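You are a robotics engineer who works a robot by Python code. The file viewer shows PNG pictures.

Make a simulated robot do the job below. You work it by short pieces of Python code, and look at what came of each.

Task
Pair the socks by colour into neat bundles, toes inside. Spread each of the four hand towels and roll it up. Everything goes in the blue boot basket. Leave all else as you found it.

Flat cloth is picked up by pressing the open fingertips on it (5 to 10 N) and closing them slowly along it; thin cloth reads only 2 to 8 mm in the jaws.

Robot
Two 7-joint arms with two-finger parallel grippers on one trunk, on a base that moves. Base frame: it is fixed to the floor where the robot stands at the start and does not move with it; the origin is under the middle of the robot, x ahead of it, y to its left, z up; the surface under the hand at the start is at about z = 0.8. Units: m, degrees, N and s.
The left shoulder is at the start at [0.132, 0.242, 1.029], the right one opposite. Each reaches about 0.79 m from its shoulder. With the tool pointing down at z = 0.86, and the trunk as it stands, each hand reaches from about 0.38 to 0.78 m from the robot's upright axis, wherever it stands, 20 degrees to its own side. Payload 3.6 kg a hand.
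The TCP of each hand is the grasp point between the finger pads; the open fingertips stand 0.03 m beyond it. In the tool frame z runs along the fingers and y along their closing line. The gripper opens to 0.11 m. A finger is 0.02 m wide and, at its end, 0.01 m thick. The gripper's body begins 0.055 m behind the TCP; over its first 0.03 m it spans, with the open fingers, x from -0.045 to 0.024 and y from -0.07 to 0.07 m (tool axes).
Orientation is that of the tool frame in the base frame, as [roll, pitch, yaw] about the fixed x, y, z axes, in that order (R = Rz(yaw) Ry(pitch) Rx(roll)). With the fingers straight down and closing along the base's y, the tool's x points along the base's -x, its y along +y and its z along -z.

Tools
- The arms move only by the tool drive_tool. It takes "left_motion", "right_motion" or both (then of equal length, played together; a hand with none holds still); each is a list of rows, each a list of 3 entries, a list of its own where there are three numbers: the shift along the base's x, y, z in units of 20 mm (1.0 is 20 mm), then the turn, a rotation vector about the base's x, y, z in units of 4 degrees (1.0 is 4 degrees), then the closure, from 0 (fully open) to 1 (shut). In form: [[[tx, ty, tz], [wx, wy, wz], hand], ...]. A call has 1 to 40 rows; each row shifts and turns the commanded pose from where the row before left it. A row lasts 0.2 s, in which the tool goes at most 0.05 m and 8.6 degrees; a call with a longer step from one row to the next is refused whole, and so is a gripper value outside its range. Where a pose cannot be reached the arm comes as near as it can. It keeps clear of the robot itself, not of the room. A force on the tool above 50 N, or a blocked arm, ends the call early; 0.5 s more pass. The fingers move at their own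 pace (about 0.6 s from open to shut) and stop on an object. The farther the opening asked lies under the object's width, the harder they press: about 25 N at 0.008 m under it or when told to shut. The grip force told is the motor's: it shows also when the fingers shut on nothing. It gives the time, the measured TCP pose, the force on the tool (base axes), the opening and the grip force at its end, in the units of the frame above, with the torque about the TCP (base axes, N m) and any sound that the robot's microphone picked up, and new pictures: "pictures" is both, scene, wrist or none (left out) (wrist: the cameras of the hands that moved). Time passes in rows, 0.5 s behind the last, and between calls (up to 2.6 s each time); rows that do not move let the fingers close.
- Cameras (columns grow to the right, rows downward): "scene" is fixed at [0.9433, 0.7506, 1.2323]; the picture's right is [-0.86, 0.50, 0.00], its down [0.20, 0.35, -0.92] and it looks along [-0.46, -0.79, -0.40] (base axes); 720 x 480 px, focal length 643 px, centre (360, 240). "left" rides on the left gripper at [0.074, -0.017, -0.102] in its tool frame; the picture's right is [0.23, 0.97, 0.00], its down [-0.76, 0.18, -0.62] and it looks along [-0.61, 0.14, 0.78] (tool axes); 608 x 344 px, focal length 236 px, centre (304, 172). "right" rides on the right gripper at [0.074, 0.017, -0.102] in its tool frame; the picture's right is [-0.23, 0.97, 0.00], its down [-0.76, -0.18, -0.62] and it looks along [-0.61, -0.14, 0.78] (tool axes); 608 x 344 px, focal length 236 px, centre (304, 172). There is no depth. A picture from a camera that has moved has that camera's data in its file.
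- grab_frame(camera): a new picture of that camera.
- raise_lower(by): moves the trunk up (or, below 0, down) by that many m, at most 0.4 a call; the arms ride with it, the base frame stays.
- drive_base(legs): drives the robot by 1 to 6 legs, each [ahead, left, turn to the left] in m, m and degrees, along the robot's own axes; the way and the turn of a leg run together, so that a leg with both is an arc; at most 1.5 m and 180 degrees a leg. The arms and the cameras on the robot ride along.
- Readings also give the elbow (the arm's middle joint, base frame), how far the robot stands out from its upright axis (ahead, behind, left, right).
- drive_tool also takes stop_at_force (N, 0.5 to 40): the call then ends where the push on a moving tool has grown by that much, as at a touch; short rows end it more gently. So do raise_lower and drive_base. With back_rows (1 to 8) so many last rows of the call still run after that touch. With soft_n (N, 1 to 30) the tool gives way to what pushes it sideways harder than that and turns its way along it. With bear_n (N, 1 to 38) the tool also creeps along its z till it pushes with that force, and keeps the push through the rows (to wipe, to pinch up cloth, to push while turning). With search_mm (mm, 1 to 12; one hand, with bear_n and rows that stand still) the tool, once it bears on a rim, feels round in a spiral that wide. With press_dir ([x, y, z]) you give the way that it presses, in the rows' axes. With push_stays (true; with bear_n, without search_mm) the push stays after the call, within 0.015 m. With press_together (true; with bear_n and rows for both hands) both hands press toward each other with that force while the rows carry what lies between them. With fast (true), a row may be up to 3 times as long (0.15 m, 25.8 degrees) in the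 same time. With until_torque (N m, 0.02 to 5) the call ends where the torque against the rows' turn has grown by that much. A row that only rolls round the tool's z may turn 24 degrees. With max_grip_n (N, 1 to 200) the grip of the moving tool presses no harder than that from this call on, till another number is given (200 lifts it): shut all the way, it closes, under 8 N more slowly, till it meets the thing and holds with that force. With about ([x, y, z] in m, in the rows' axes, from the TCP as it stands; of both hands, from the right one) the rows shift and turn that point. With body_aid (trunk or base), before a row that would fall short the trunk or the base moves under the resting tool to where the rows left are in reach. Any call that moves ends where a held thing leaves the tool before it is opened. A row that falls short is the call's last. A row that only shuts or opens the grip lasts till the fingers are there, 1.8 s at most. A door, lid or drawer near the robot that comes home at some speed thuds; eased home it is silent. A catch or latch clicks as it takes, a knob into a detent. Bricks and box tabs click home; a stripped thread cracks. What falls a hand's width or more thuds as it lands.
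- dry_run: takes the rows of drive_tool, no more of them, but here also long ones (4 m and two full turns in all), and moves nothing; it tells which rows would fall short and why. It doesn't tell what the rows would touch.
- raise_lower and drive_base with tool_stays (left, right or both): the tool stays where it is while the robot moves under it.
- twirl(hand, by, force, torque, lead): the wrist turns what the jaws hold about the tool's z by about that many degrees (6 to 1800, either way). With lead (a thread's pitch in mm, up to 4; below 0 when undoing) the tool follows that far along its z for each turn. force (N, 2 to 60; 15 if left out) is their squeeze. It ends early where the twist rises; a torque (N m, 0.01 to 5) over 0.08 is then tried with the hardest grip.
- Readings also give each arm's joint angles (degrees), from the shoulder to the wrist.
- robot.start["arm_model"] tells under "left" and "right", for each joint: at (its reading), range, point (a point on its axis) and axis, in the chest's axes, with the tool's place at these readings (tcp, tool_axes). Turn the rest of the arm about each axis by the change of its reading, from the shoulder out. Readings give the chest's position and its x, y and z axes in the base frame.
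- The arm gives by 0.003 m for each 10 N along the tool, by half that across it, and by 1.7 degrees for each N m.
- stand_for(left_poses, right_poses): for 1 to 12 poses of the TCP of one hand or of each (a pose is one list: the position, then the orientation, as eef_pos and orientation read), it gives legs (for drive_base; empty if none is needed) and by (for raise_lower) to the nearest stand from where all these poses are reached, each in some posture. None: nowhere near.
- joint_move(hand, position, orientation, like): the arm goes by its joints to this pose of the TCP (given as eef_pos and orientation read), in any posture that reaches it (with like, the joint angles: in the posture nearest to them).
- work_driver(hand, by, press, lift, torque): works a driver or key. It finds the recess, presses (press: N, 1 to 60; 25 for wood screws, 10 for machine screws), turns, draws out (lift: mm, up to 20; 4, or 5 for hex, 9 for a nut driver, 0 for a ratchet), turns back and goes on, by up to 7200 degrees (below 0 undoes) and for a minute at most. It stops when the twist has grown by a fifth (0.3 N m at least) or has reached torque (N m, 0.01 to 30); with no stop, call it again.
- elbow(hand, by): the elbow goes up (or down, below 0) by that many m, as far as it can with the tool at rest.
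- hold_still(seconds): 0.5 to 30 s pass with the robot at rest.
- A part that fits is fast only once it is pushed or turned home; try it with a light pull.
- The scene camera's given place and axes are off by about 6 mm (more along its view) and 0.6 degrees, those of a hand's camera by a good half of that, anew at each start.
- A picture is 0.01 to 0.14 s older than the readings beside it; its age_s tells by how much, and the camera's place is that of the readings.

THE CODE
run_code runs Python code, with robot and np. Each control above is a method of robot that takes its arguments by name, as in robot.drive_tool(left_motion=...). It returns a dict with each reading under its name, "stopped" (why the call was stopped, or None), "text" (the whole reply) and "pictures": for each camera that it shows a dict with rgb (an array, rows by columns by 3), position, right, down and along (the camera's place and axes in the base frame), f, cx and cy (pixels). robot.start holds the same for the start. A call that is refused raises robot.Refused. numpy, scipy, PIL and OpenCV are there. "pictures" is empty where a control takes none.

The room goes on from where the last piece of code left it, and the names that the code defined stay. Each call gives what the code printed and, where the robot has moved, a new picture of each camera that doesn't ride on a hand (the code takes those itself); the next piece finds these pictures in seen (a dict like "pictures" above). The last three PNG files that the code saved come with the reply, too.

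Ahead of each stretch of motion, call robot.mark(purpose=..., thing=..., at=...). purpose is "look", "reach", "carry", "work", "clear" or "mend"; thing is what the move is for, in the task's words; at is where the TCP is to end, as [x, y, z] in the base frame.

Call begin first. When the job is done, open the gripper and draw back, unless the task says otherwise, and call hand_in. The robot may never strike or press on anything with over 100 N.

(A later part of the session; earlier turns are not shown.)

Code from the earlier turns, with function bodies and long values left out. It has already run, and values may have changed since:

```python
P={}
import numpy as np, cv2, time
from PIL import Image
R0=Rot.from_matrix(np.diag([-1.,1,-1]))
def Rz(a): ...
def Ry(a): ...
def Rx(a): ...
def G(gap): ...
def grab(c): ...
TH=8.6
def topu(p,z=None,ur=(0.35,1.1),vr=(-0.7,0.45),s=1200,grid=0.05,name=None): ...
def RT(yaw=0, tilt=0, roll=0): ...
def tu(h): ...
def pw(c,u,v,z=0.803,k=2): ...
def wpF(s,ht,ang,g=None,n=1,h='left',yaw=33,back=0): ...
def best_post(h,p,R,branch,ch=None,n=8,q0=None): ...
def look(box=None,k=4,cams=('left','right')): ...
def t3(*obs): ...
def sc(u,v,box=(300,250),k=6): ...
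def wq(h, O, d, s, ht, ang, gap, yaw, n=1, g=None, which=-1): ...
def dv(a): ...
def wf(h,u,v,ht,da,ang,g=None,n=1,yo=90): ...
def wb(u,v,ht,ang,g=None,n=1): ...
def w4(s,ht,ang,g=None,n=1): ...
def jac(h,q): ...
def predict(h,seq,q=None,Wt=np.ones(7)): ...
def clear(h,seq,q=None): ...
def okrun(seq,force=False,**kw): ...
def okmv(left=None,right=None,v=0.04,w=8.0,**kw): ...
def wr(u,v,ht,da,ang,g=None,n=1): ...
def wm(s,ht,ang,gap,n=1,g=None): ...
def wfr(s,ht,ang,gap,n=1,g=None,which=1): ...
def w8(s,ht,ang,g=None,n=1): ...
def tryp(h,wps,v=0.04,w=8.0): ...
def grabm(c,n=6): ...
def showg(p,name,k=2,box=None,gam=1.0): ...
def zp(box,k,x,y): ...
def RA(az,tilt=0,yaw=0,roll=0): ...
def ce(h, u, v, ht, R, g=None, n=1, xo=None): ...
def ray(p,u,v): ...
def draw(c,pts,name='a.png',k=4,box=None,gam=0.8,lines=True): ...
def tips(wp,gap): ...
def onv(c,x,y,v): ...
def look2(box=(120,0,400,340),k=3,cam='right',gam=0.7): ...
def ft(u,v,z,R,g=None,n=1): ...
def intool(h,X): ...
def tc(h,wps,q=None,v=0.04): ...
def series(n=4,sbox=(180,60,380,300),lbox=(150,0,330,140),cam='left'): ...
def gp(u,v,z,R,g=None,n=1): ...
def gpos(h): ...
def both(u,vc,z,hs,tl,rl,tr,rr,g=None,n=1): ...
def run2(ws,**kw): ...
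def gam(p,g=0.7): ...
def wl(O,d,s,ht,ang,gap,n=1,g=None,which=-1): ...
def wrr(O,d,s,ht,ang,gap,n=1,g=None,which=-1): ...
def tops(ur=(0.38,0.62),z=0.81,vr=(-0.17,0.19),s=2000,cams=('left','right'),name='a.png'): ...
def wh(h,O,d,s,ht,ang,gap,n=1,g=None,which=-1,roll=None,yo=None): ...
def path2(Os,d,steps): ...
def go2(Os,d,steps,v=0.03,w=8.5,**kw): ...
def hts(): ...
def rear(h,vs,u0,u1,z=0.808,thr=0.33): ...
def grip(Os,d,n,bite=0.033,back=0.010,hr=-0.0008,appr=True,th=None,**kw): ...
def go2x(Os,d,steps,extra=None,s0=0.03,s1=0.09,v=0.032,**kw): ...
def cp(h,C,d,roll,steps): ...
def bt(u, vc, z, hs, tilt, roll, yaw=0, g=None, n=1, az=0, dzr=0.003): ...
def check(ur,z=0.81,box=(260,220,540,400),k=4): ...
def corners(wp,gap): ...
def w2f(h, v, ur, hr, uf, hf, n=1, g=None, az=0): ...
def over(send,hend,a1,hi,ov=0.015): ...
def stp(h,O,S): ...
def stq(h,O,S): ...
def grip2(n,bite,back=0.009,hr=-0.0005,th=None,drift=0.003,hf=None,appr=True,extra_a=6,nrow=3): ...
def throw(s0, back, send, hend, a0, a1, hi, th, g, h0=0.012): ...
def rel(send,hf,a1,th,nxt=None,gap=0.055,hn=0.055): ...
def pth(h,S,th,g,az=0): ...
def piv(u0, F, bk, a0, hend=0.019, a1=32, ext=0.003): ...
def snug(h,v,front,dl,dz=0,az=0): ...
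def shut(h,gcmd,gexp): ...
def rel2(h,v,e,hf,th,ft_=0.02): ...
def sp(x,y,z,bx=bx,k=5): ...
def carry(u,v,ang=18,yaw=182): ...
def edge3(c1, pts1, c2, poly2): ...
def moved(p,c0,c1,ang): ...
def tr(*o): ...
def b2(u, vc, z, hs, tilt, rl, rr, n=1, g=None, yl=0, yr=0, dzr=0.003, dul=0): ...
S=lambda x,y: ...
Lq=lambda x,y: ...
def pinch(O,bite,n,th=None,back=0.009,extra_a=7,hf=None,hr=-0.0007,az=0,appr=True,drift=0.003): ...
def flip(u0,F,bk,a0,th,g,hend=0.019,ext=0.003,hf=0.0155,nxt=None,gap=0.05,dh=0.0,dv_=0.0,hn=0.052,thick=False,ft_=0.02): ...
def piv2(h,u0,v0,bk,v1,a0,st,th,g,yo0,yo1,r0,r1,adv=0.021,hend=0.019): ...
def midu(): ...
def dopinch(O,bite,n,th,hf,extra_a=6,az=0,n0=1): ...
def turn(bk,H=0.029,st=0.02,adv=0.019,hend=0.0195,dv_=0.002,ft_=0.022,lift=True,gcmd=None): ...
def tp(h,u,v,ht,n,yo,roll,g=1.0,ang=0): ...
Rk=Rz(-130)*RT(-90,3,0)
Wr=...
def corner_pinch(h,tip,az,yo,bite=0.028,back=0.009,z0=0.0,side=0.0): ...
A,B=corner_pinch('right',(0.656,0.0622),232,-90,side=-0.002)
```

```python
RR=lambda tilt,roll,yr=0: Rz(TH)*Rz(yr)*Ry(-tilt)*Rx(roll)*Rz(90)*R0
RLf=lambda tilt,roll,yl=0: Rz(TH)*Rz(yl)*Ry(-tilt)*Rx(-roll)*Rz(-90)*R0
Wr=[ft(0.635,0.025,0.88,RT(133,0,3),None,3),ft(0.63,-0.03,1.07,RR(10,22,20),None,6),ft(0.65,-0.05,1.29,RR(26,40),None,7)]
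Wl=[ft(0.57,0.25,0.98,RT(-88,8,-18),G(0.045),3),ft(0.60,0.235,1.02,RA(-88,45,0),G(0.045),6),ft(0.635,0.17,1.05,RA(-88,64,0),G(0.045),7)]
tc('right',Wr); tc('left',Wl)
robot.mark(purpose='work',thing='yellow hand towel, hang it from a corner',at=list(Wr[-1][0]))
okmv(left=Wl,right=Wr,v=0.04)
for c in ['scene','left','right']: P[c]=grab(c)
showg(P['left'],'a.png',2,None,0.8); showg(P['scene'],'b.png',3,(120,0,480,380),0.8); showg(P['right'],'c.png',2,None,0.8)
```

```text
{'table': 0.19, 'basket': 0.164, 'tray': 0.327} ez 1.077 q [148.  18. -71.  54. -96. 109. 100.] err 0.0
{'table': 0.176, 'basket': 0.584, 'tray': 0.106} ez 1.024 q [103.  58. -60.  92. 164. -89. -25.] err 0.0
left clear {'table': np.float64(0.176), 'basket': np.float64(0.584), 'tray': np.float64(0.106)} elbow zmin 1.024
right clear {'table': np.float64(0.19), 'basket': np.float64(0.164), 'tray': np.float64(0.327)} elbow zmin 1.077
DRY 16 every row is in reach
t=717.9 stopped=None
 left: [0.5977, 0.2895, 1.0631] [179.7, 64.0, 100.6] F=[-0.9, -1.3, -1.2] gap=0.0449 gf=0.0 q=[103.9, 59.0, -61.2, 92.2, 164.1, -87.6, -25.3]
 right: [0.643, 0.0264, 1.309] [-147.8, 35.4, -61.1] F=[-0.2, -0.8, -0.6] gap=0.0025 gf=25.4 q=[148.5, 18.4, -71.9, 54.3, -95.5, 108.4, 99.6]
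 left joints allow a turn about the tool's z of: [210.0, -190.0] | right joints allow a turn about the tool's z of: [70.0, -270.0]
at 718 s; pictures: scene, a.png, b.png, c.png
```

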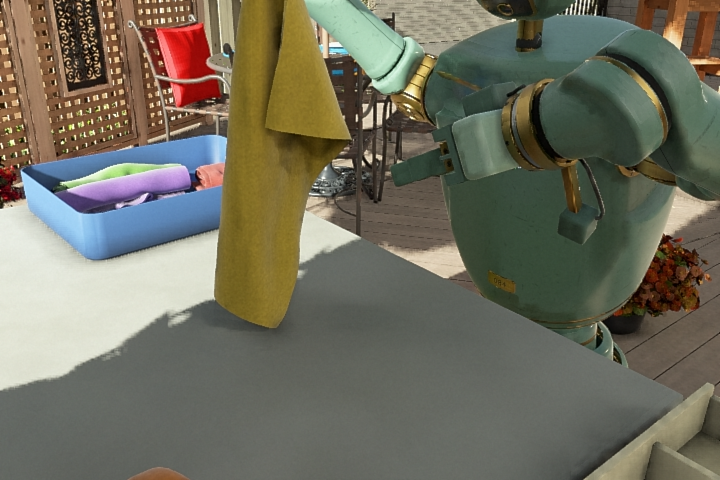

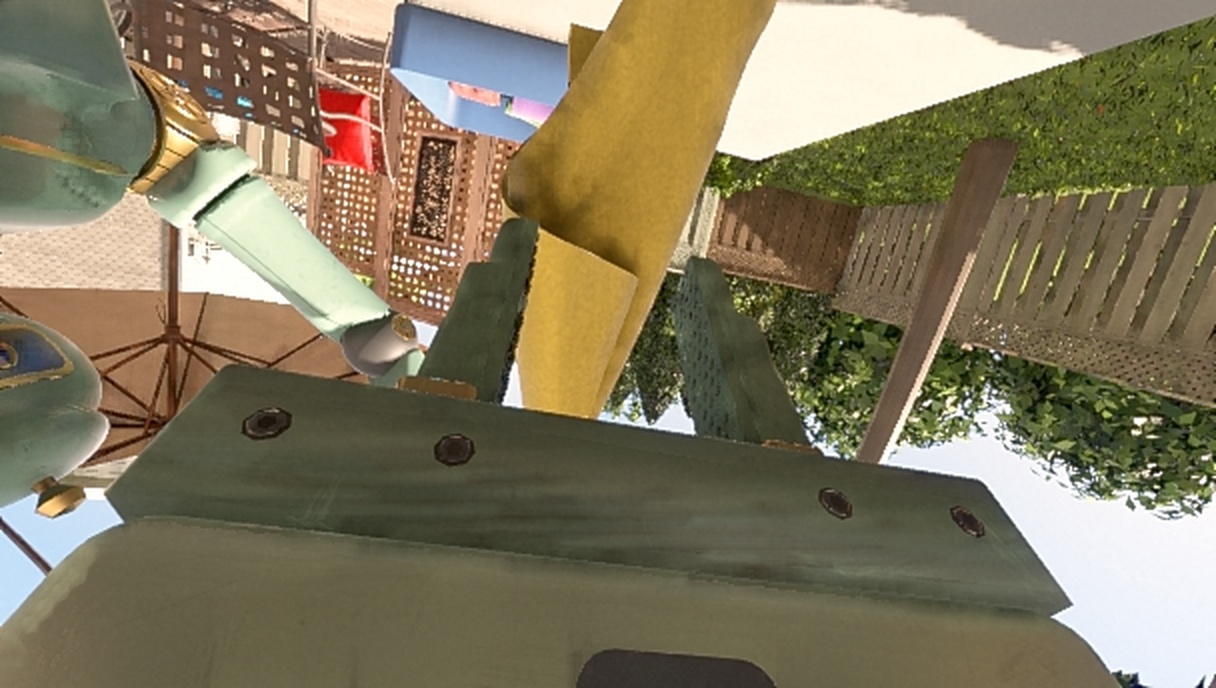

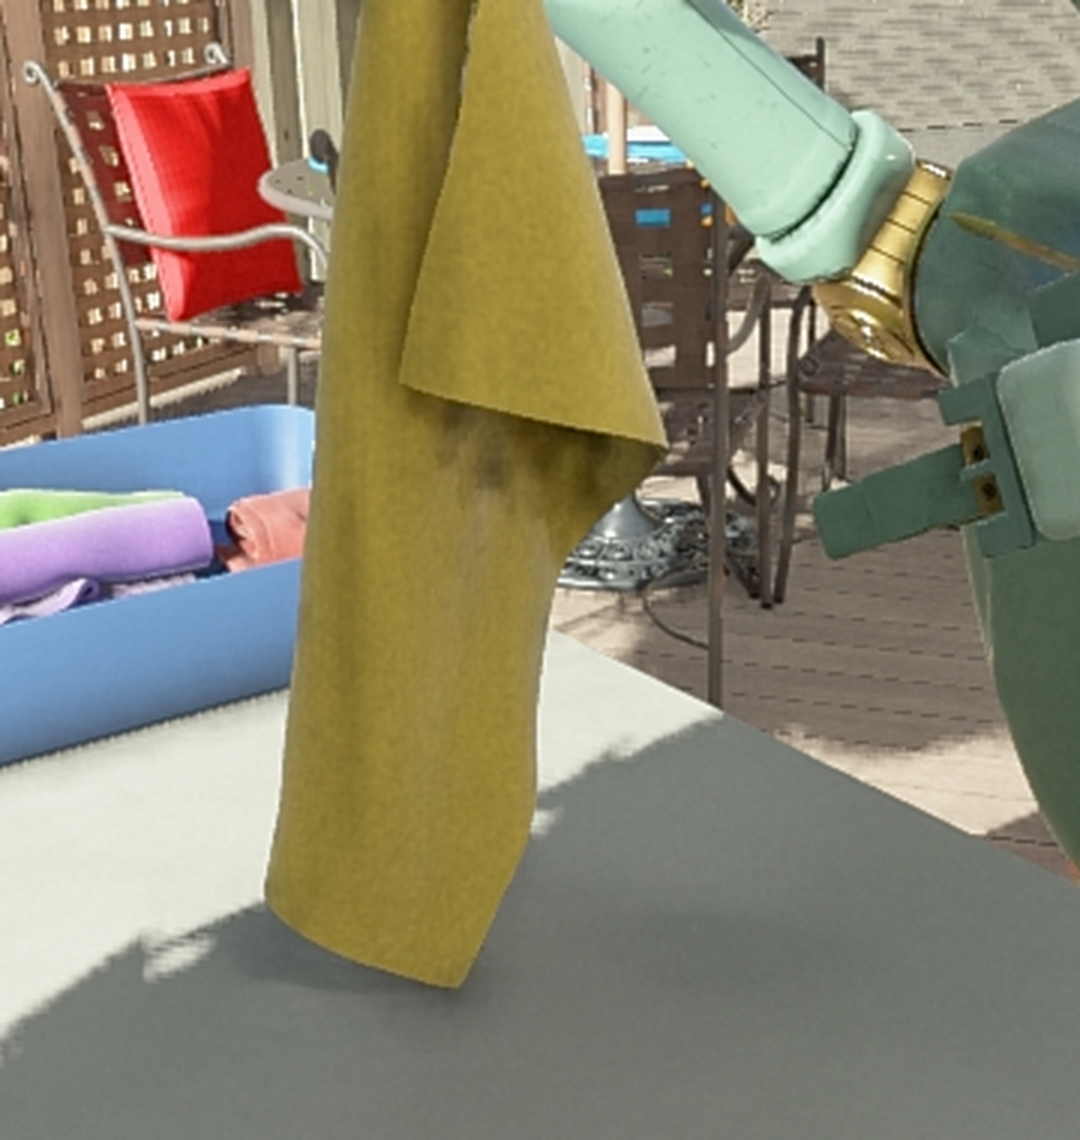

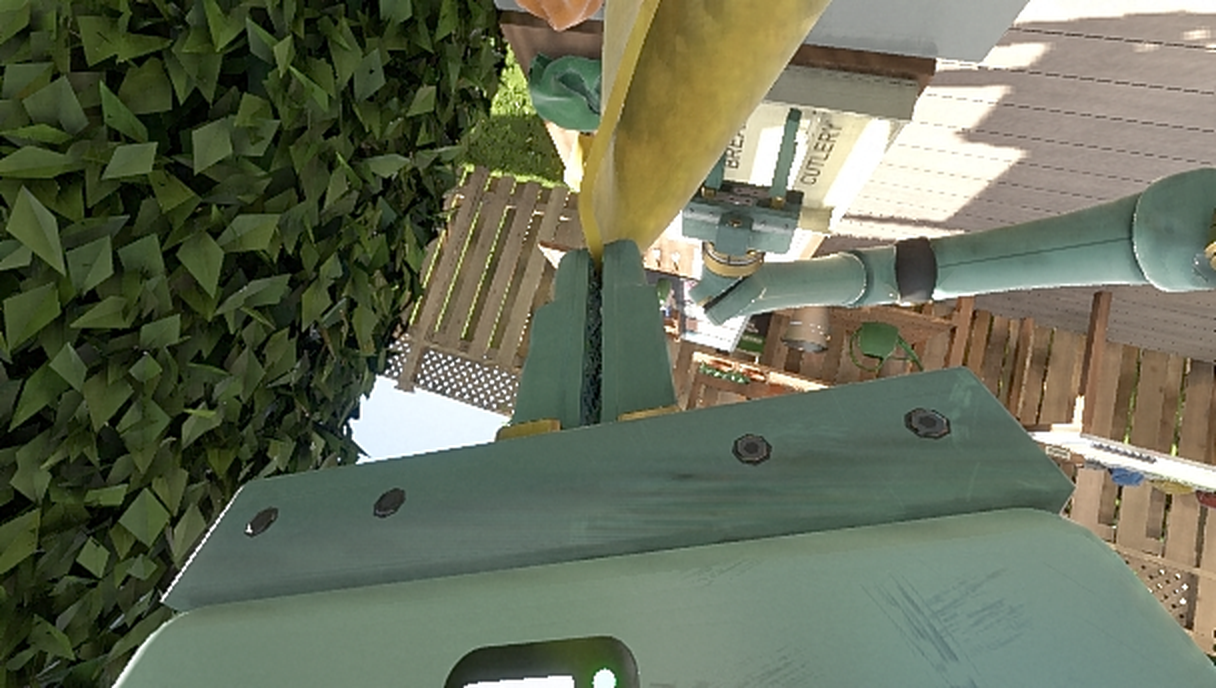

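```python
for c in ['scene','left']: P[c]=grabm(c,4)
showg(P['left'],'a.png',6,(230,40,390,210),0.8); showg(P['scene'],'b.png',6,(210,20,370,200),0.8)
for ang,azl,tl in [(80,-105,60),(80,-105,50),(90,-95,55),(70,-115,50)]:
    Rn=RT(90+ang,28,12)
    Wr=[ft(0.645,-0.04,1.295,RT(90+ang/2,26,26),None,5),ft(0.64,-0.03,1.30,Rn,None,5)]
    e=np.array([0.63,-0.01,0])-0.10*dv(azl)
    Wl=[ft((0.635+e[0])/2,0.14,1.055,RA((azl-88)/2,(64+tl)/2,0),G(0.045),5),ft(e[0],e[1],1.06,RA(azl,tl,0),G(0.045),5)]
    print(ang,azl,tl); tc('right',Wr); tc('left',Wl)
```

```text
80 -105 60
{'table': 0.241, 'basket': 0.198, 'tray': 0.625} ez 1.24 q [ 165.   -7.  -99.   24. -106.  131.    3.] err 0.0
{'table': 0.153, 'basket': 0.584, 'tray': 0.09} ez 1.01 q [ 101.   31.  -46.   71.  164. -117.  -13.] err 0.0
80 -105 50
{'table': 0.241, 'basket': 0.198, 'tray': 0.625} ez 1.24 q [ 165.   -7.  -99.   24. -106.  131.    3.] err 0.0
{'table': 0.169, 'basket': 0.584, 'tray': 0.108} ez 1.027 q [ 109.   31.  -54.   70.  164. -121.  -10.] err 0.0
90 -95 55
{'table': 0.241, 'basket': 0.198, 'tray': 0.625} ez 1.24 q [ 165.   -7.  -99.   24. -105.  131.   -7.] err 0.0
{'table': 0.178, 'basket': 0.584, 'tray': 0.11} ez 1.029 q [113.  44. -66.  86. 160. -94. -17.] err 0.0
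70 -115 50
{'table': 0.241, 'basket': 0.198, 'tray': 0.625} ez 1.24 q [ 165.   -7.  -99.   24. -106.  131.   13.] err 0.0
{'table': 0.131, 'basket': 0.584, 'tray': 0.071} ez 0.991 q [ 104.   20.  -46.   62.  164. -133.  -10.] err 0.0397
at 721 s; pictures: a.png, b.png
```

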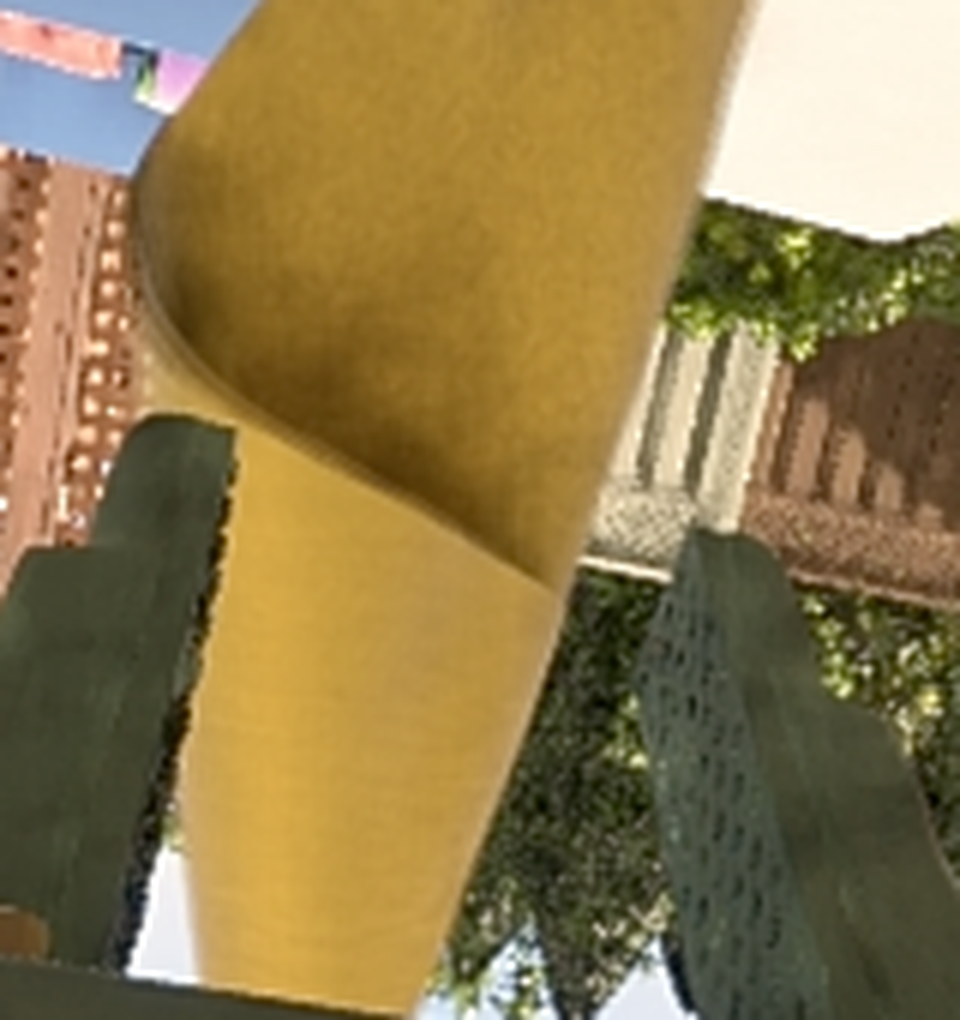

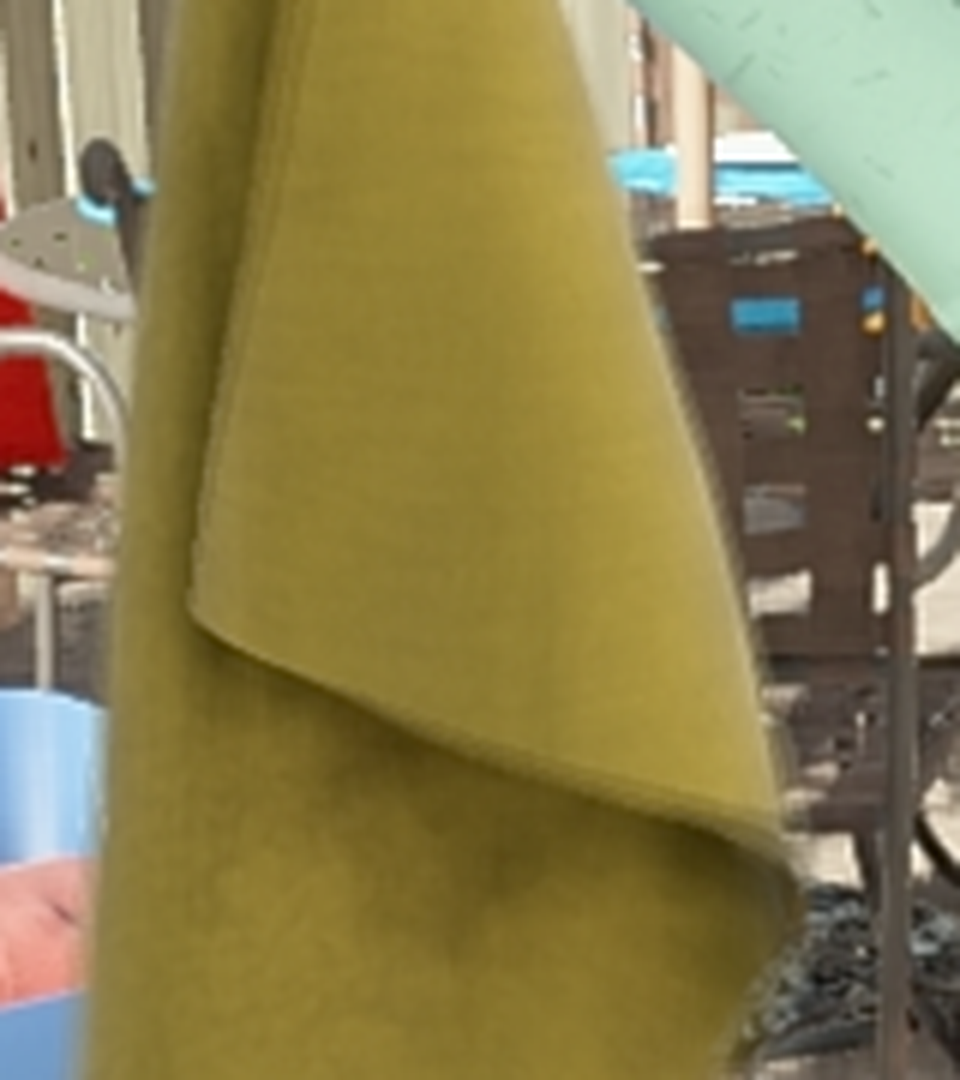

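```python
for c in ['scene','left']: P[c]=grab(c)
showg(P['scene'],'c.png',6,(210,20,370,200),0.8)
print(t3(('scene',210+190/6,20+607/6),('left',230+555/6,40+592/6)))
Wr=[ft(0.645,-0.045,1.297,RT(133,26,26),None,7),ft(0.635,-0.04,1.30,RT(175,28,12),None,7)]
Wl=[ft(0.632,0.15,1.052,RA(-94,61,0),G(0.04),7),ft(0.63,0.115,1.055,RA(-100,58,0),G(0.04),7)]
robot.mark(purpose='reach',thing='yellow hand towel, second corner',at=list(Wl[-1][0]))
okmv(left=Wl,right=Wr,v=0.04)
for i in range(6): grab('scene')
for c in ['scene','left']: P[c]=grab(c)
showg(P['left'],'a.png',4,(180,0,440,230),0.8); showg(P['scene'],'b.png',4,(170,0,450,340),0.8)
```

```text
(array([ 0.6983, -0.0379,  1.0639]), np.float64(0.0045))
left clear {'table': np.float64(0.165), 'basket': np.float64(0.584), 'tray': np.float64(0.099)} elbow zmin 1.019
right clear {'table': np.float64(0.241), 'basket': np.float64(0.197), 'tray': np.float64(0.632)} elbow zmin 1.237
DRY 14 every row is in reach
t=727.9 stopped=None
 left: [0.6064, 0.2329, 1.0714] [-179.6, 57.9, 88.8] F=[-1.1, -1.0, -1.2] gap=0.0391 gf=0.1 q=[104.1, 43.5, -54.3, 84.3, 164.4, -105.2, -15.4]
 right: [0.6209, 0.0486, 1.3256] [-164.0, -26.0, -2.9] F=[0.5, -0.7, 0.0] gap=0.0025 gf=25.5 q=[165.5, -2.7, -98.2, 30.4, -104.6, 129.7, 1.0]
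 left joints allow a turn about the tool's z of: [200.0, -180.0] | right joints allow a turn about the tool's z of: [170.0, -170.0]
at 729 s; pictures: scene, c.png, a.png, b.png
```

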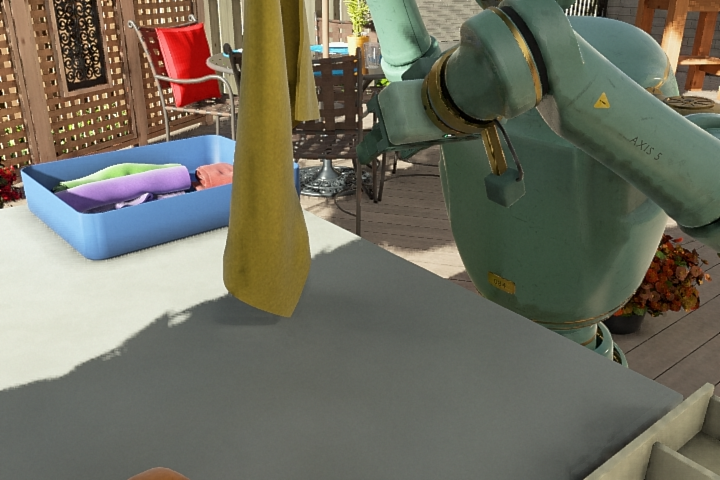

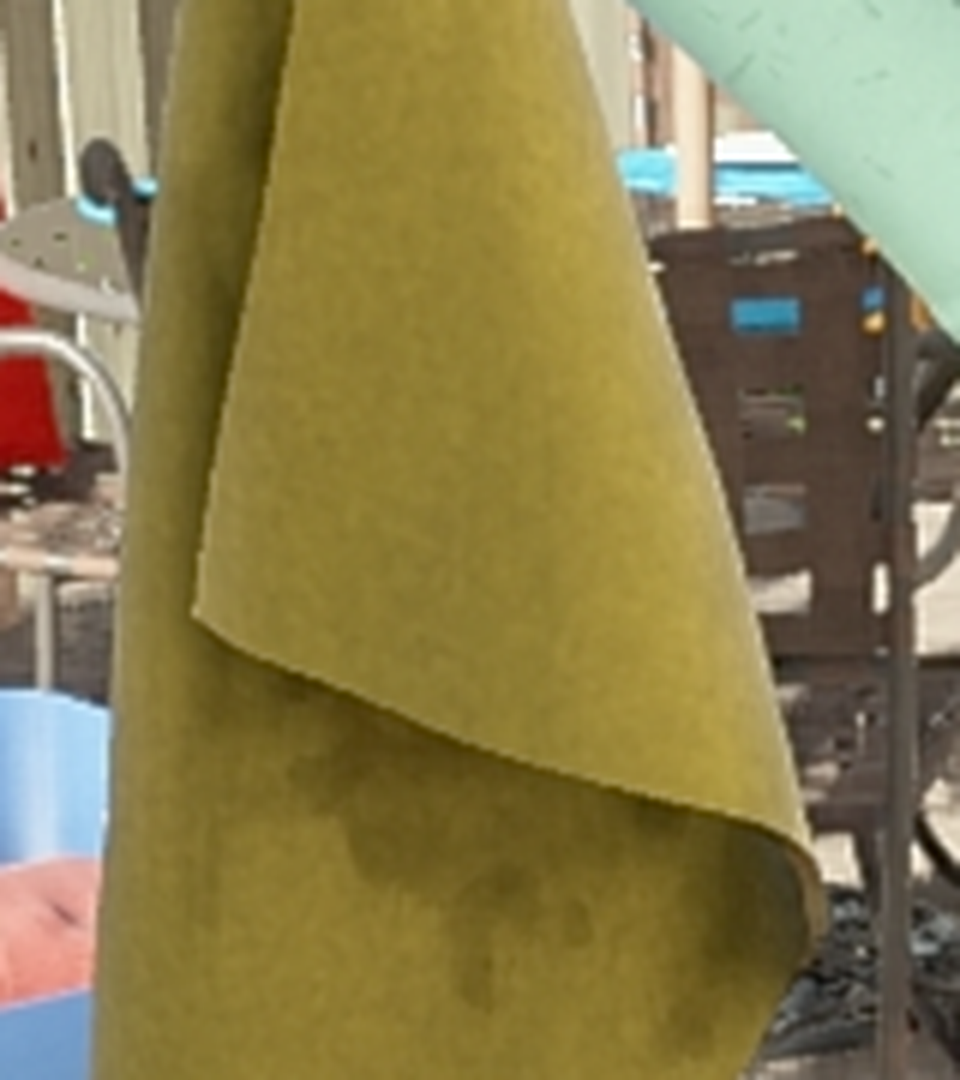

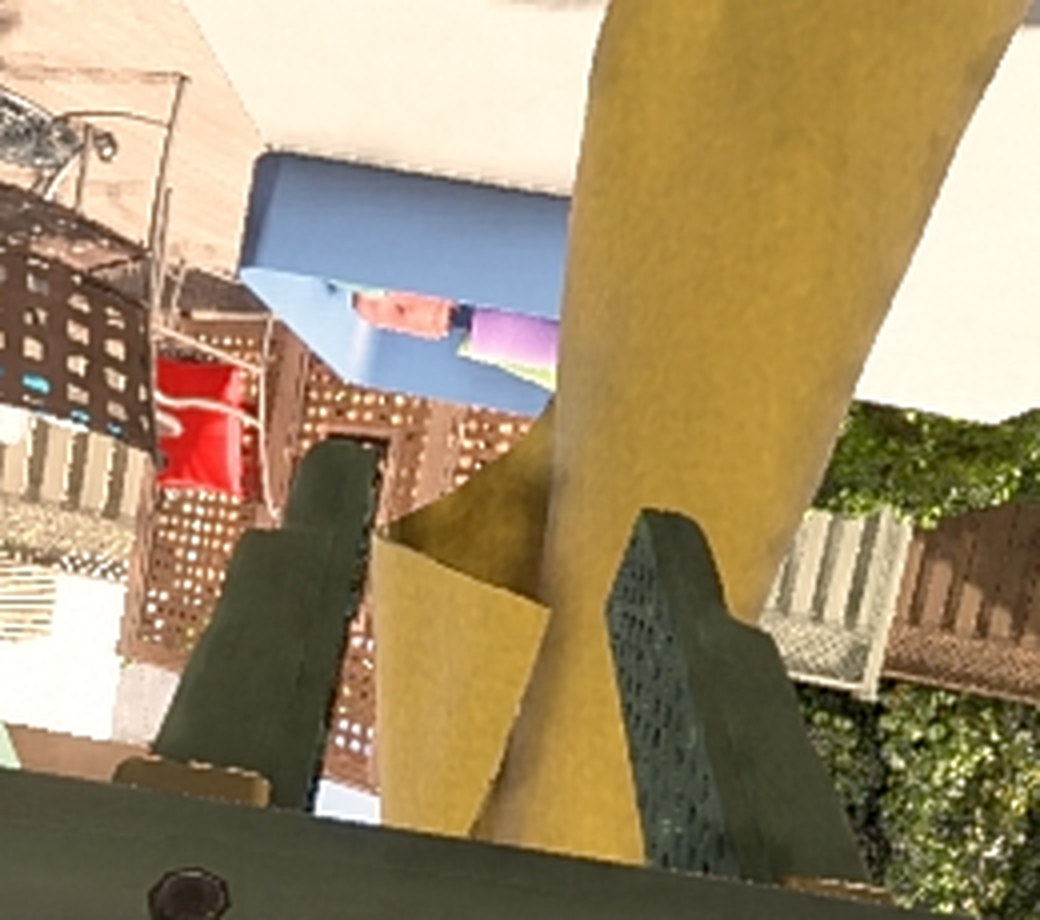

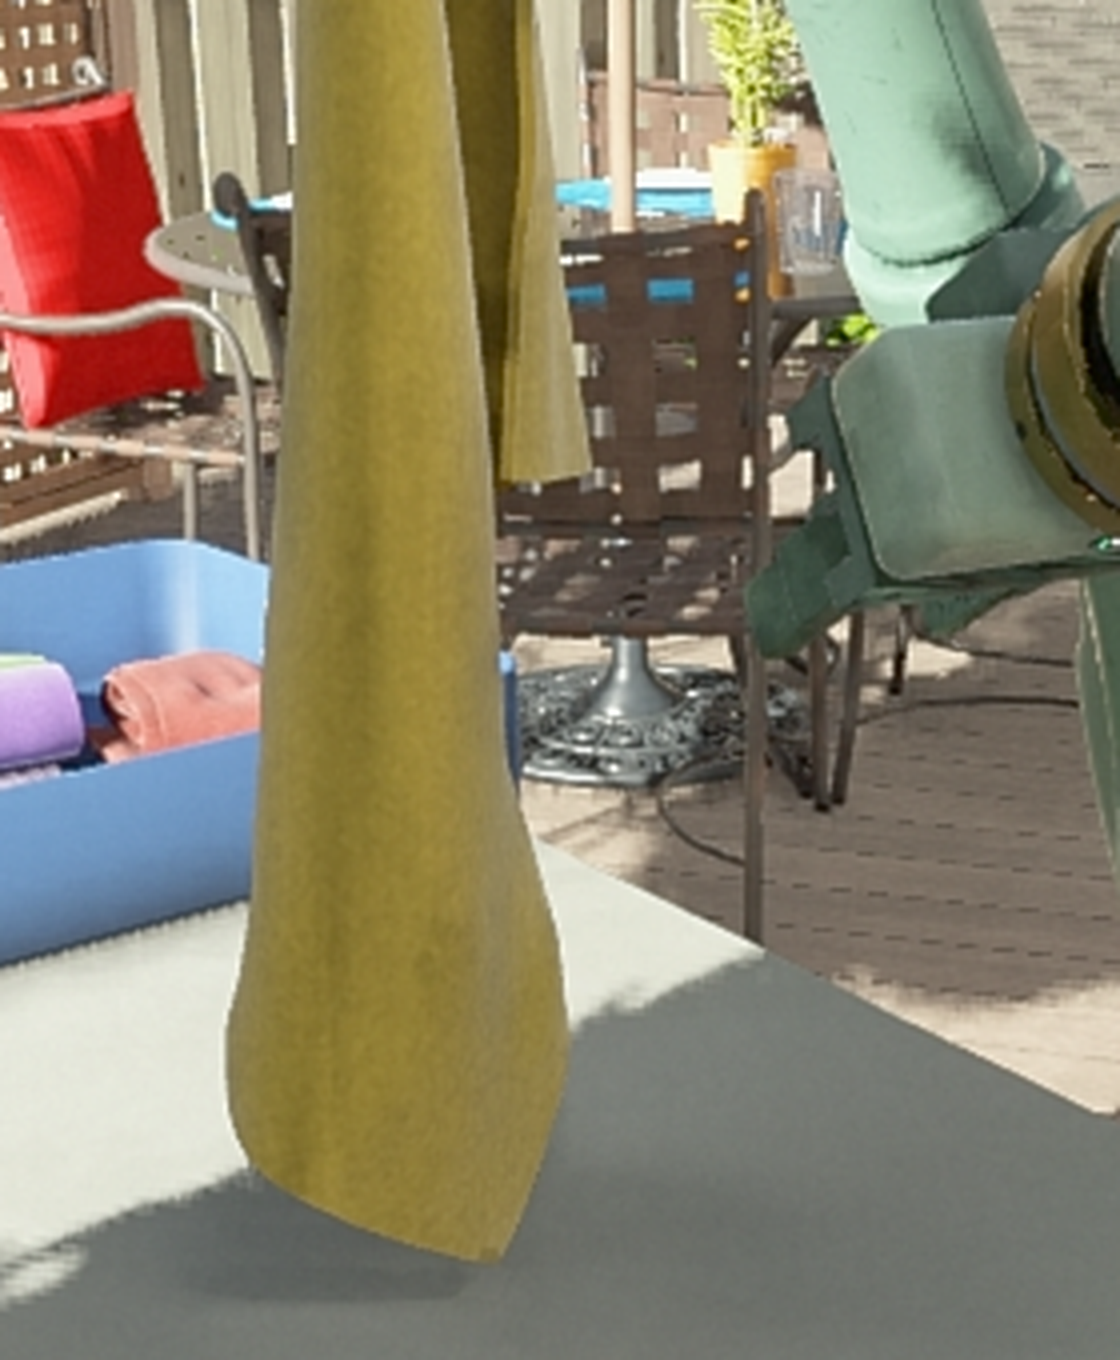

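```python
print(t3(('scene',170+505/4,482/4),('left',180+549/4,608/4)))
print('fold',t3(('scene',170+590/4,470/4),('left',180+380/4,535/4)))
C=t3(('scene',170+505/4,482/4),('left',180+549/4,608/4))[0]; print(intool('left',C))
for x,y in [(545,560),(552,420),(565,250),(810,510),(900,280)]: print([onv('left',180+x/4,y/4,v) for v in (-0.03,-0.01,0.01)])
for x,y in [(497,560),(497,680),(272,560),(265,680)]: print([onv('scene',170+x/4,y/4,v) for v in (-0.06,-0.03,0.0)])
for i in range(3):
    p=grab('scene'); im=p['rgb'][100:140,270:330].astype(float); print(im.mean())
```

```text
(array([ 0.6429, -0.0089,  1.0658]), np.float64(0.0008))
fold (array([ 0.5828, -0.0522,  1.0525]), np.float64(0.0017))
[-0.0723  0.0345  0.1255]
[array([ 0.639, -0.03 ,  1.05 ]), array([ 0.64 , -0.01 ,  1.052]), array([0.64 , 0.01 , 1.053])]
[array([ 0.634, -0.03 ,  1.008]), array([ 0.634, -0.01 ,  1.012]), array([0.635, 0.01 , 1.016])]
[array([ 0.628, -0.03 ,  0.958]), array([ 0.629, -0.01 ,  0.965]), array([0.63 , 0.01 , 0.973])]
[array([ 0.716, -0.03 ,  1.021]), array([ 0.711, -0.01 ,  1.024]), array([0.706, 0.01 , 1.027])]
[array([ 0.728, -0.03 ,  0.95 ]), array([ 0.722, -0.01 ,  0.958]), array([0.716, 0.01 , 0.966])]
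[array([ 0.613, -0.06 ,  1.029]), array([ 0.632, -0.03 ,  1.038]), array([0.652, 0.   , 1.047])]
[array([ 0.615, -0.06 ,  0.99 ]), array([ 0.634, -0.03 ,  1.001]), array([0.654, 0.   , 1.012])]
[array([ 0.691, -0.06 ,  1.041]), array([ 0.707, -0.03 ,  1.05 ]), array([ 0.723, -0.   ,  1.059])]
[array([ 0.697, -0.06 ,  1.006]), array([ 0.712, -0.03 ,  1.016]), array([0.728, 0.   , 1.026])]
85.75416666666666
85.57513888888889
85.37638888888888
at 731 s; pictures: none, as the robot has not moved
```

```python
Rg=RA(-102,66,0)
Wr=[ft(0.635,-0.035,1.305,RT(188,28,10),None,3),ft(0.635,-0.03,1.31,RT(201,28,8),None,4)]
Wl=[ft(0.634,0.075,1.062,RA(-101,62,0),G(0.034),3),ft(0.635,0.036,1.072,Rg,G(0.03),4)]
tc('right',Wr); tc('left',Wl)
okmv(left=Wl,right=Wr,v=0.04)
for i in range(8): grab('scene')
for c in ['scene','left']: P[c]=grab(c)
showg(P['left'],'a.png',5,(200,20,420,220),0.8); showg(P['scene'],'b.png',5,(200,0,420,220),0.8)
```

```text
{'table': 0.24, 'basket': 0.201, 'tray': 0.612} ez 1.272 q [ 165.  -12.  -96.   14. -120.  142.  -42.] err 0.0086
{'table': 0.152, 'basket': 0.583, 'tray': 0.092} ez 1.012 q [102.  34. -53.  82. 159. -95. -18.] err 0.0
left clear {'table': np.float64(0.152), 'basket': np.float64(0.583), 'tray': np.float64(0.092)} elbow zmin 1.012
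right clear {'table': np.float64(0.24), 'basket': np.float64(0.201), 'tray': np.float64(0.612)} elbow zmin 1.272
DRY 7 right hand would fall short: row 5, 7 (row 5: the arm is stretched; short by 0.003 m and 3.0 degrees; the last pose is in reach with the trunk moved by 0.15 m; with body_aid the robot looks for a place from which the rows are in reach)
NOT RUN
at 732 s; pictures: scene, a.png, b.png
```

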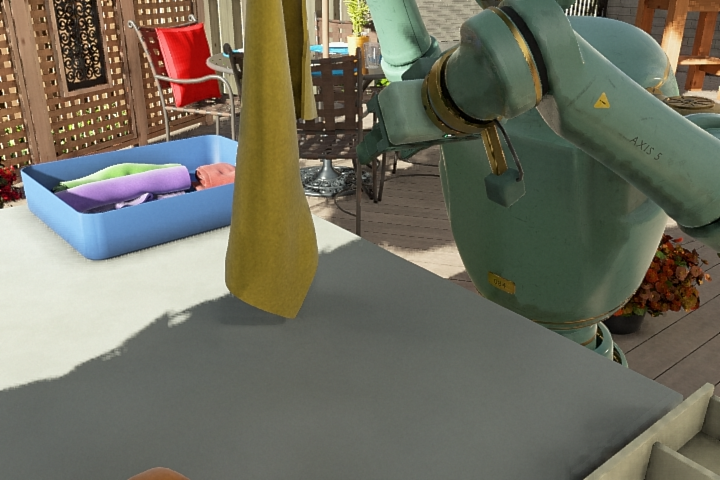

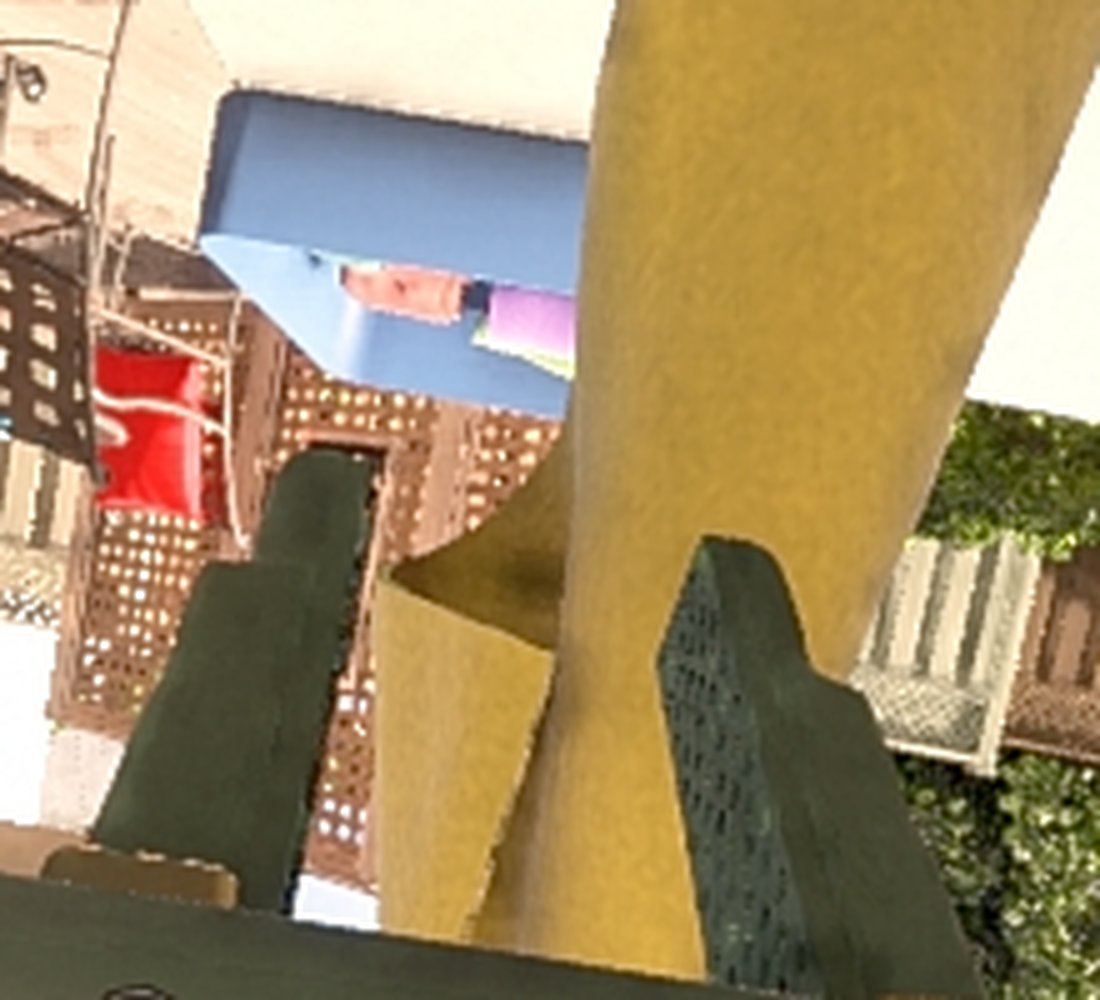

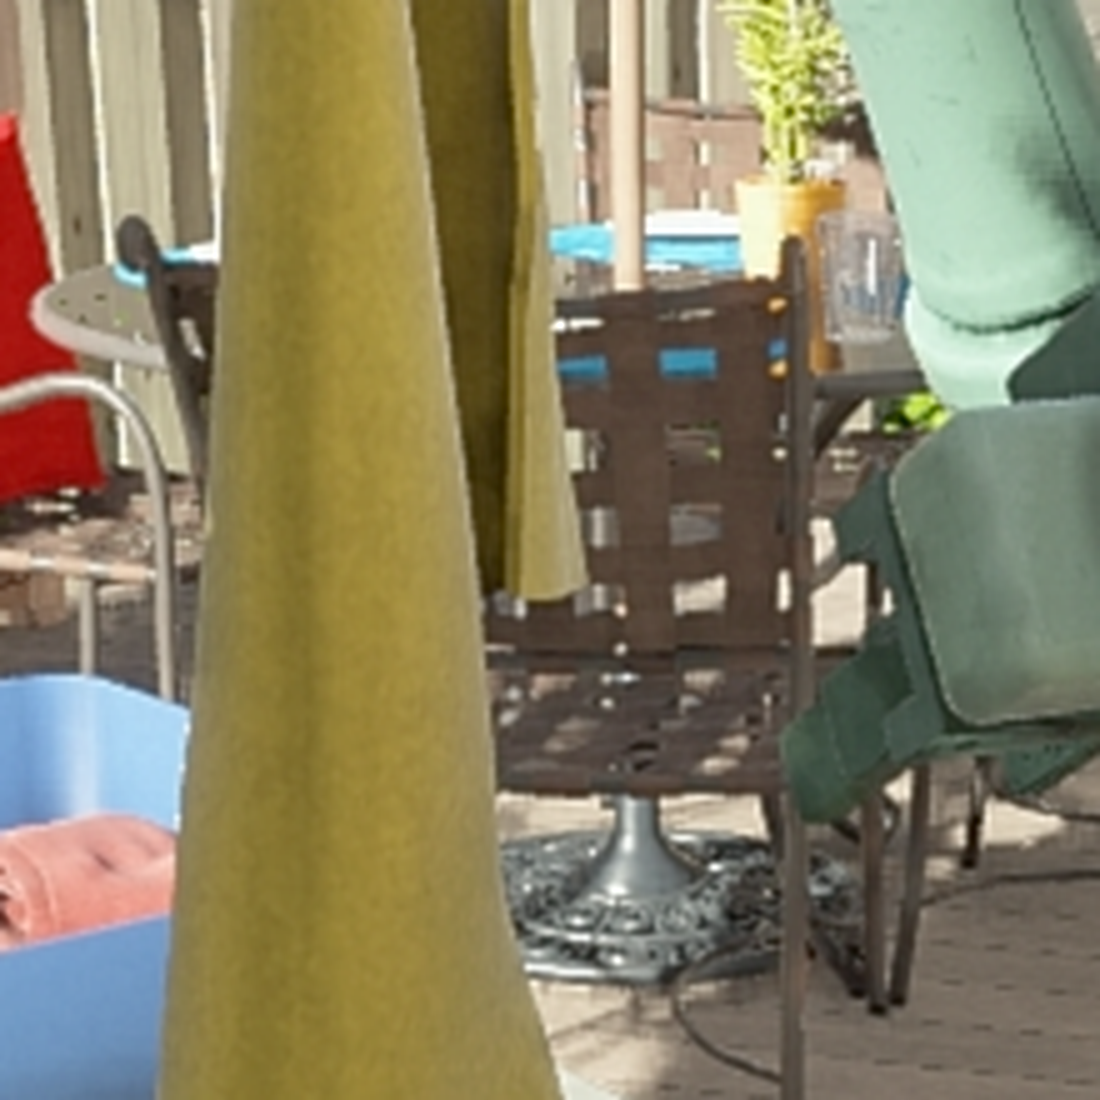

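```python
Wr=[ft(0.633,-0.04,1.30,RT(186,29,13),None,3),ft(0.632,-0.04,1.30,RT(198,30,14),None,4)]
Wl=[ft(0.632,0.07,1.058,RA(-101,62,0),G(0.034),3),ft(0.630,0.030,1.064,Rg,G(0.03),4)]
okmv(left=Wl,right=Wr,v=0.04)
for i in range(10): grab('scene')
for c in ['scene','left']: P[c]=grab(c)
showg(P['left'],'a.png',5,(200,20,420,220),0.8); showg(P['scene'],'b.png',5,(200,0,420,220),0.8)
```

```text
left clear {'table': np.float64(0.146), 'basket': np.float64(0.583), 'tray': np.float64(0.086)} elbow zmin 1.006
right clear {'table': np.float64(0.24), 'basket': np.float64(0.201), 'tray': np.float64(0.632)} elbow zmin 1.285
DRY 7 every row is in reach
t=734.4 stopped=None
 left: [0.6202, 0.1515, 1.0758] [178.8, 65.9, 85.5] F=[-1.2, -1.3, -1.2] gap=0.03 gf=0.0 q=[100.2, 33.7, -51.6, 85.0, 156.9, -93.1, -18.3]
 right: [0.6184, 0.0465, 1.3254] [-174.4, -32.4, 21.0] F=[0.1, -0.8, -0.1] gap=0.0025 gf=24.9 q=[165.7, 2.3, -95.2, 39.9, -102.9, 123.4, -12.1]
 left joints allow a turn about the tool's z of: [210.0, -200.0] | right joints allow a turn about the tool's z of: [190.0, -160.0]
at 735 s; pictures: scene, a.png, b.png
```

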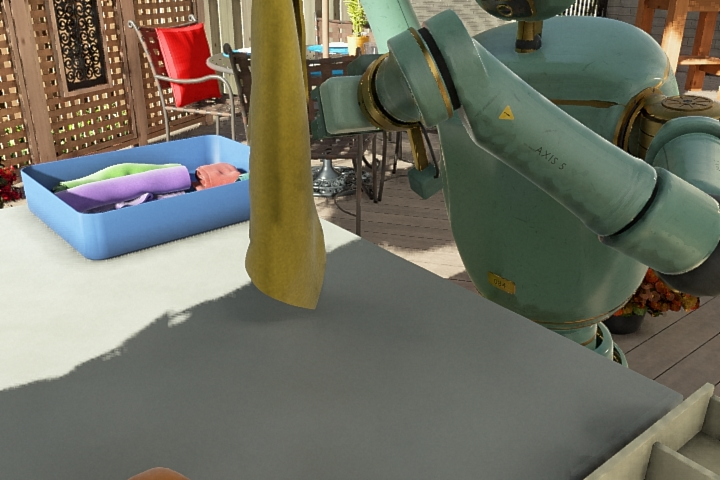

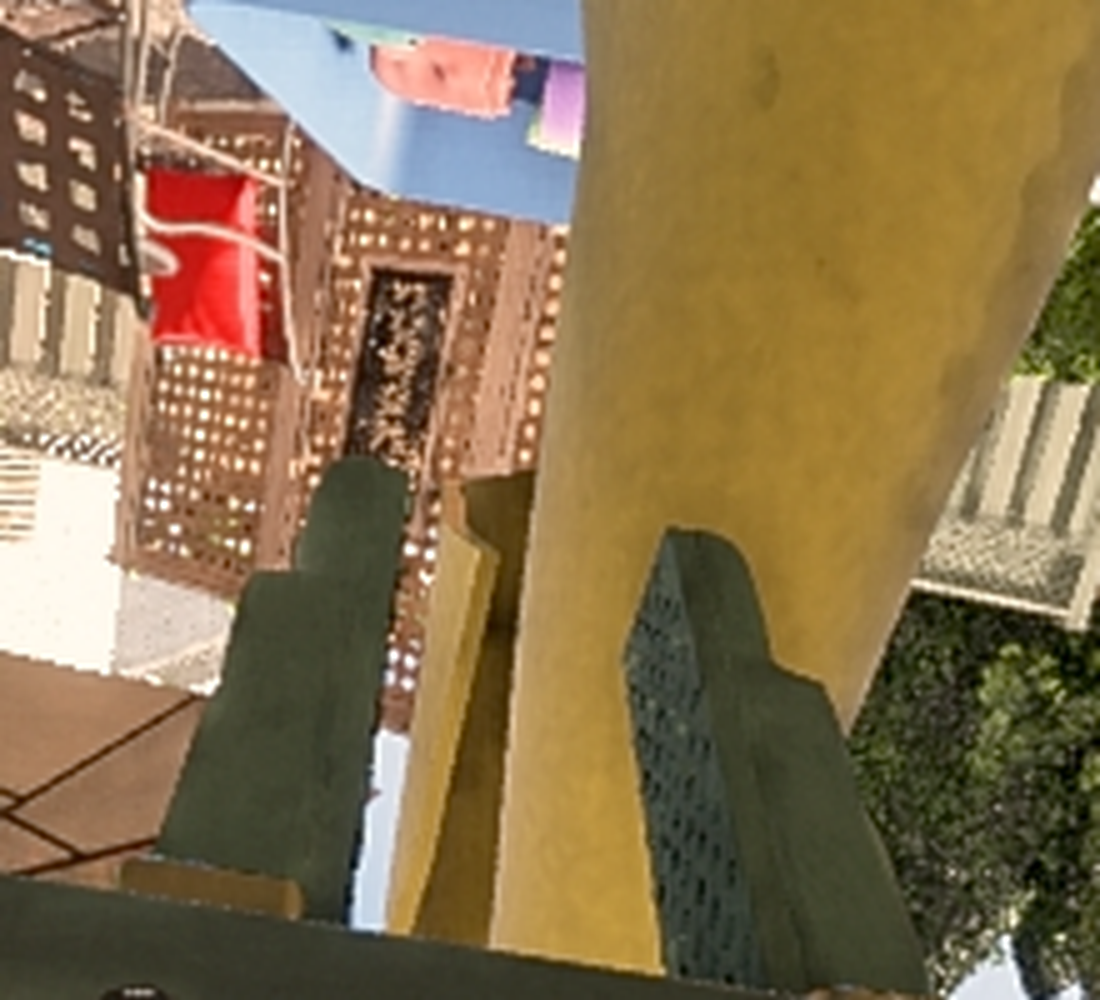

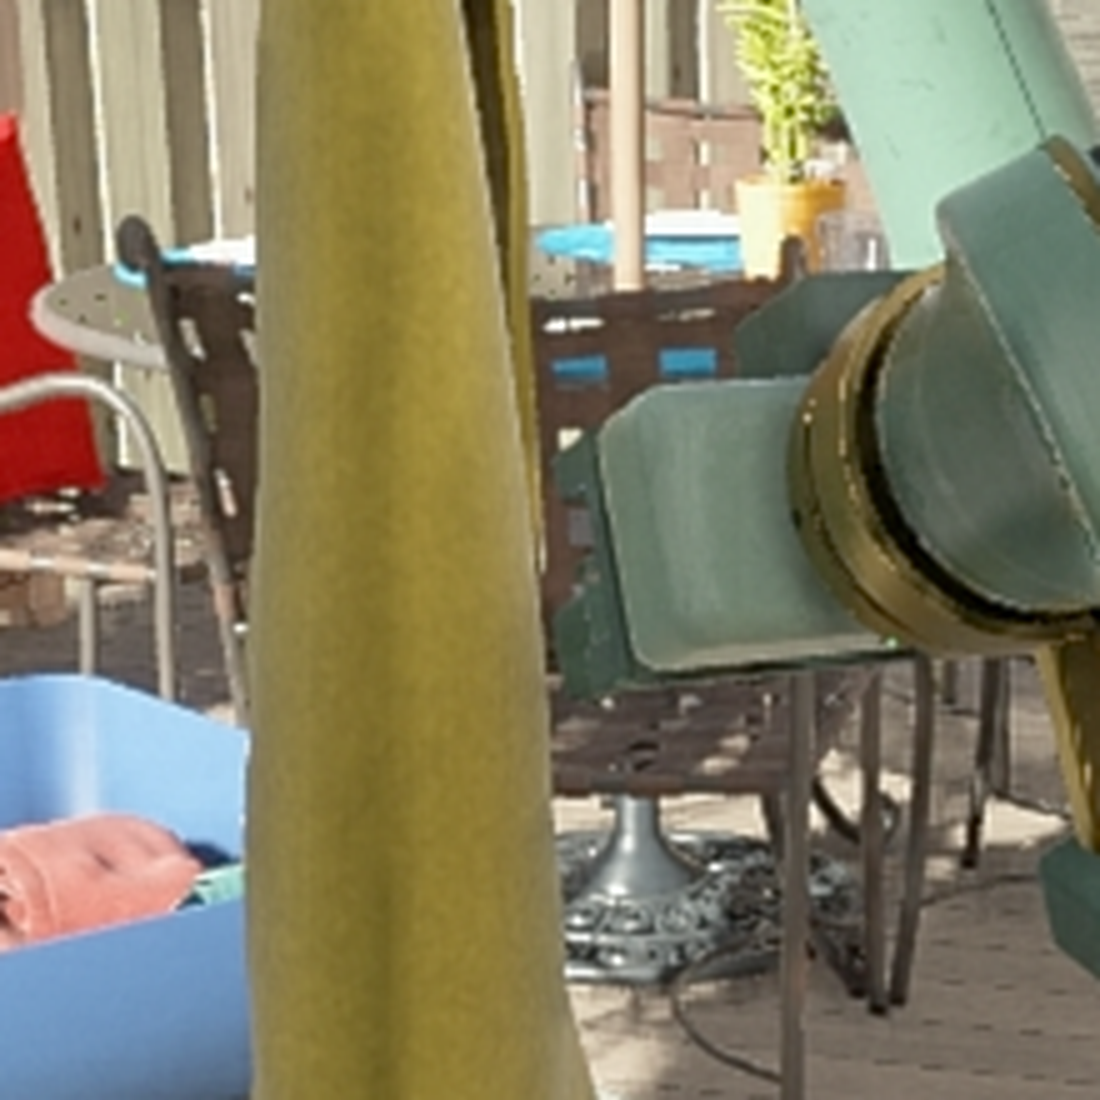

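```python
C,res=t3(('scene',308,111.5),('left',298,131)); print(C,res,intool('left',C))
ims=[]
for i in range(4):
    for j in range(3): p=grab('left')
    ims.append(cv2.resize(gam(p,0.8)['rgb'][90:200,265:345],None,fx=4,fy=4,interpolation=cv2.INTER_CUBIC))
P['left']=p
Image.fromarray(np.hstack(ims)).save('a.png')
print([onv('left',200+525/5,20+580/5,v) for v in (-0.04,-0.02,0)])
```

```text
[ 0.6205 -0.0194  1.0694] 0.0031 [-0.026   0.0008  0.0738]
[array([ 0.627, -0.04 ,  1.071]), array([ 0.629, -0.02 ,  1.07 ]), array([0.63 , 0.   , 1.068])]
at 738 s; pictures: a.png
```

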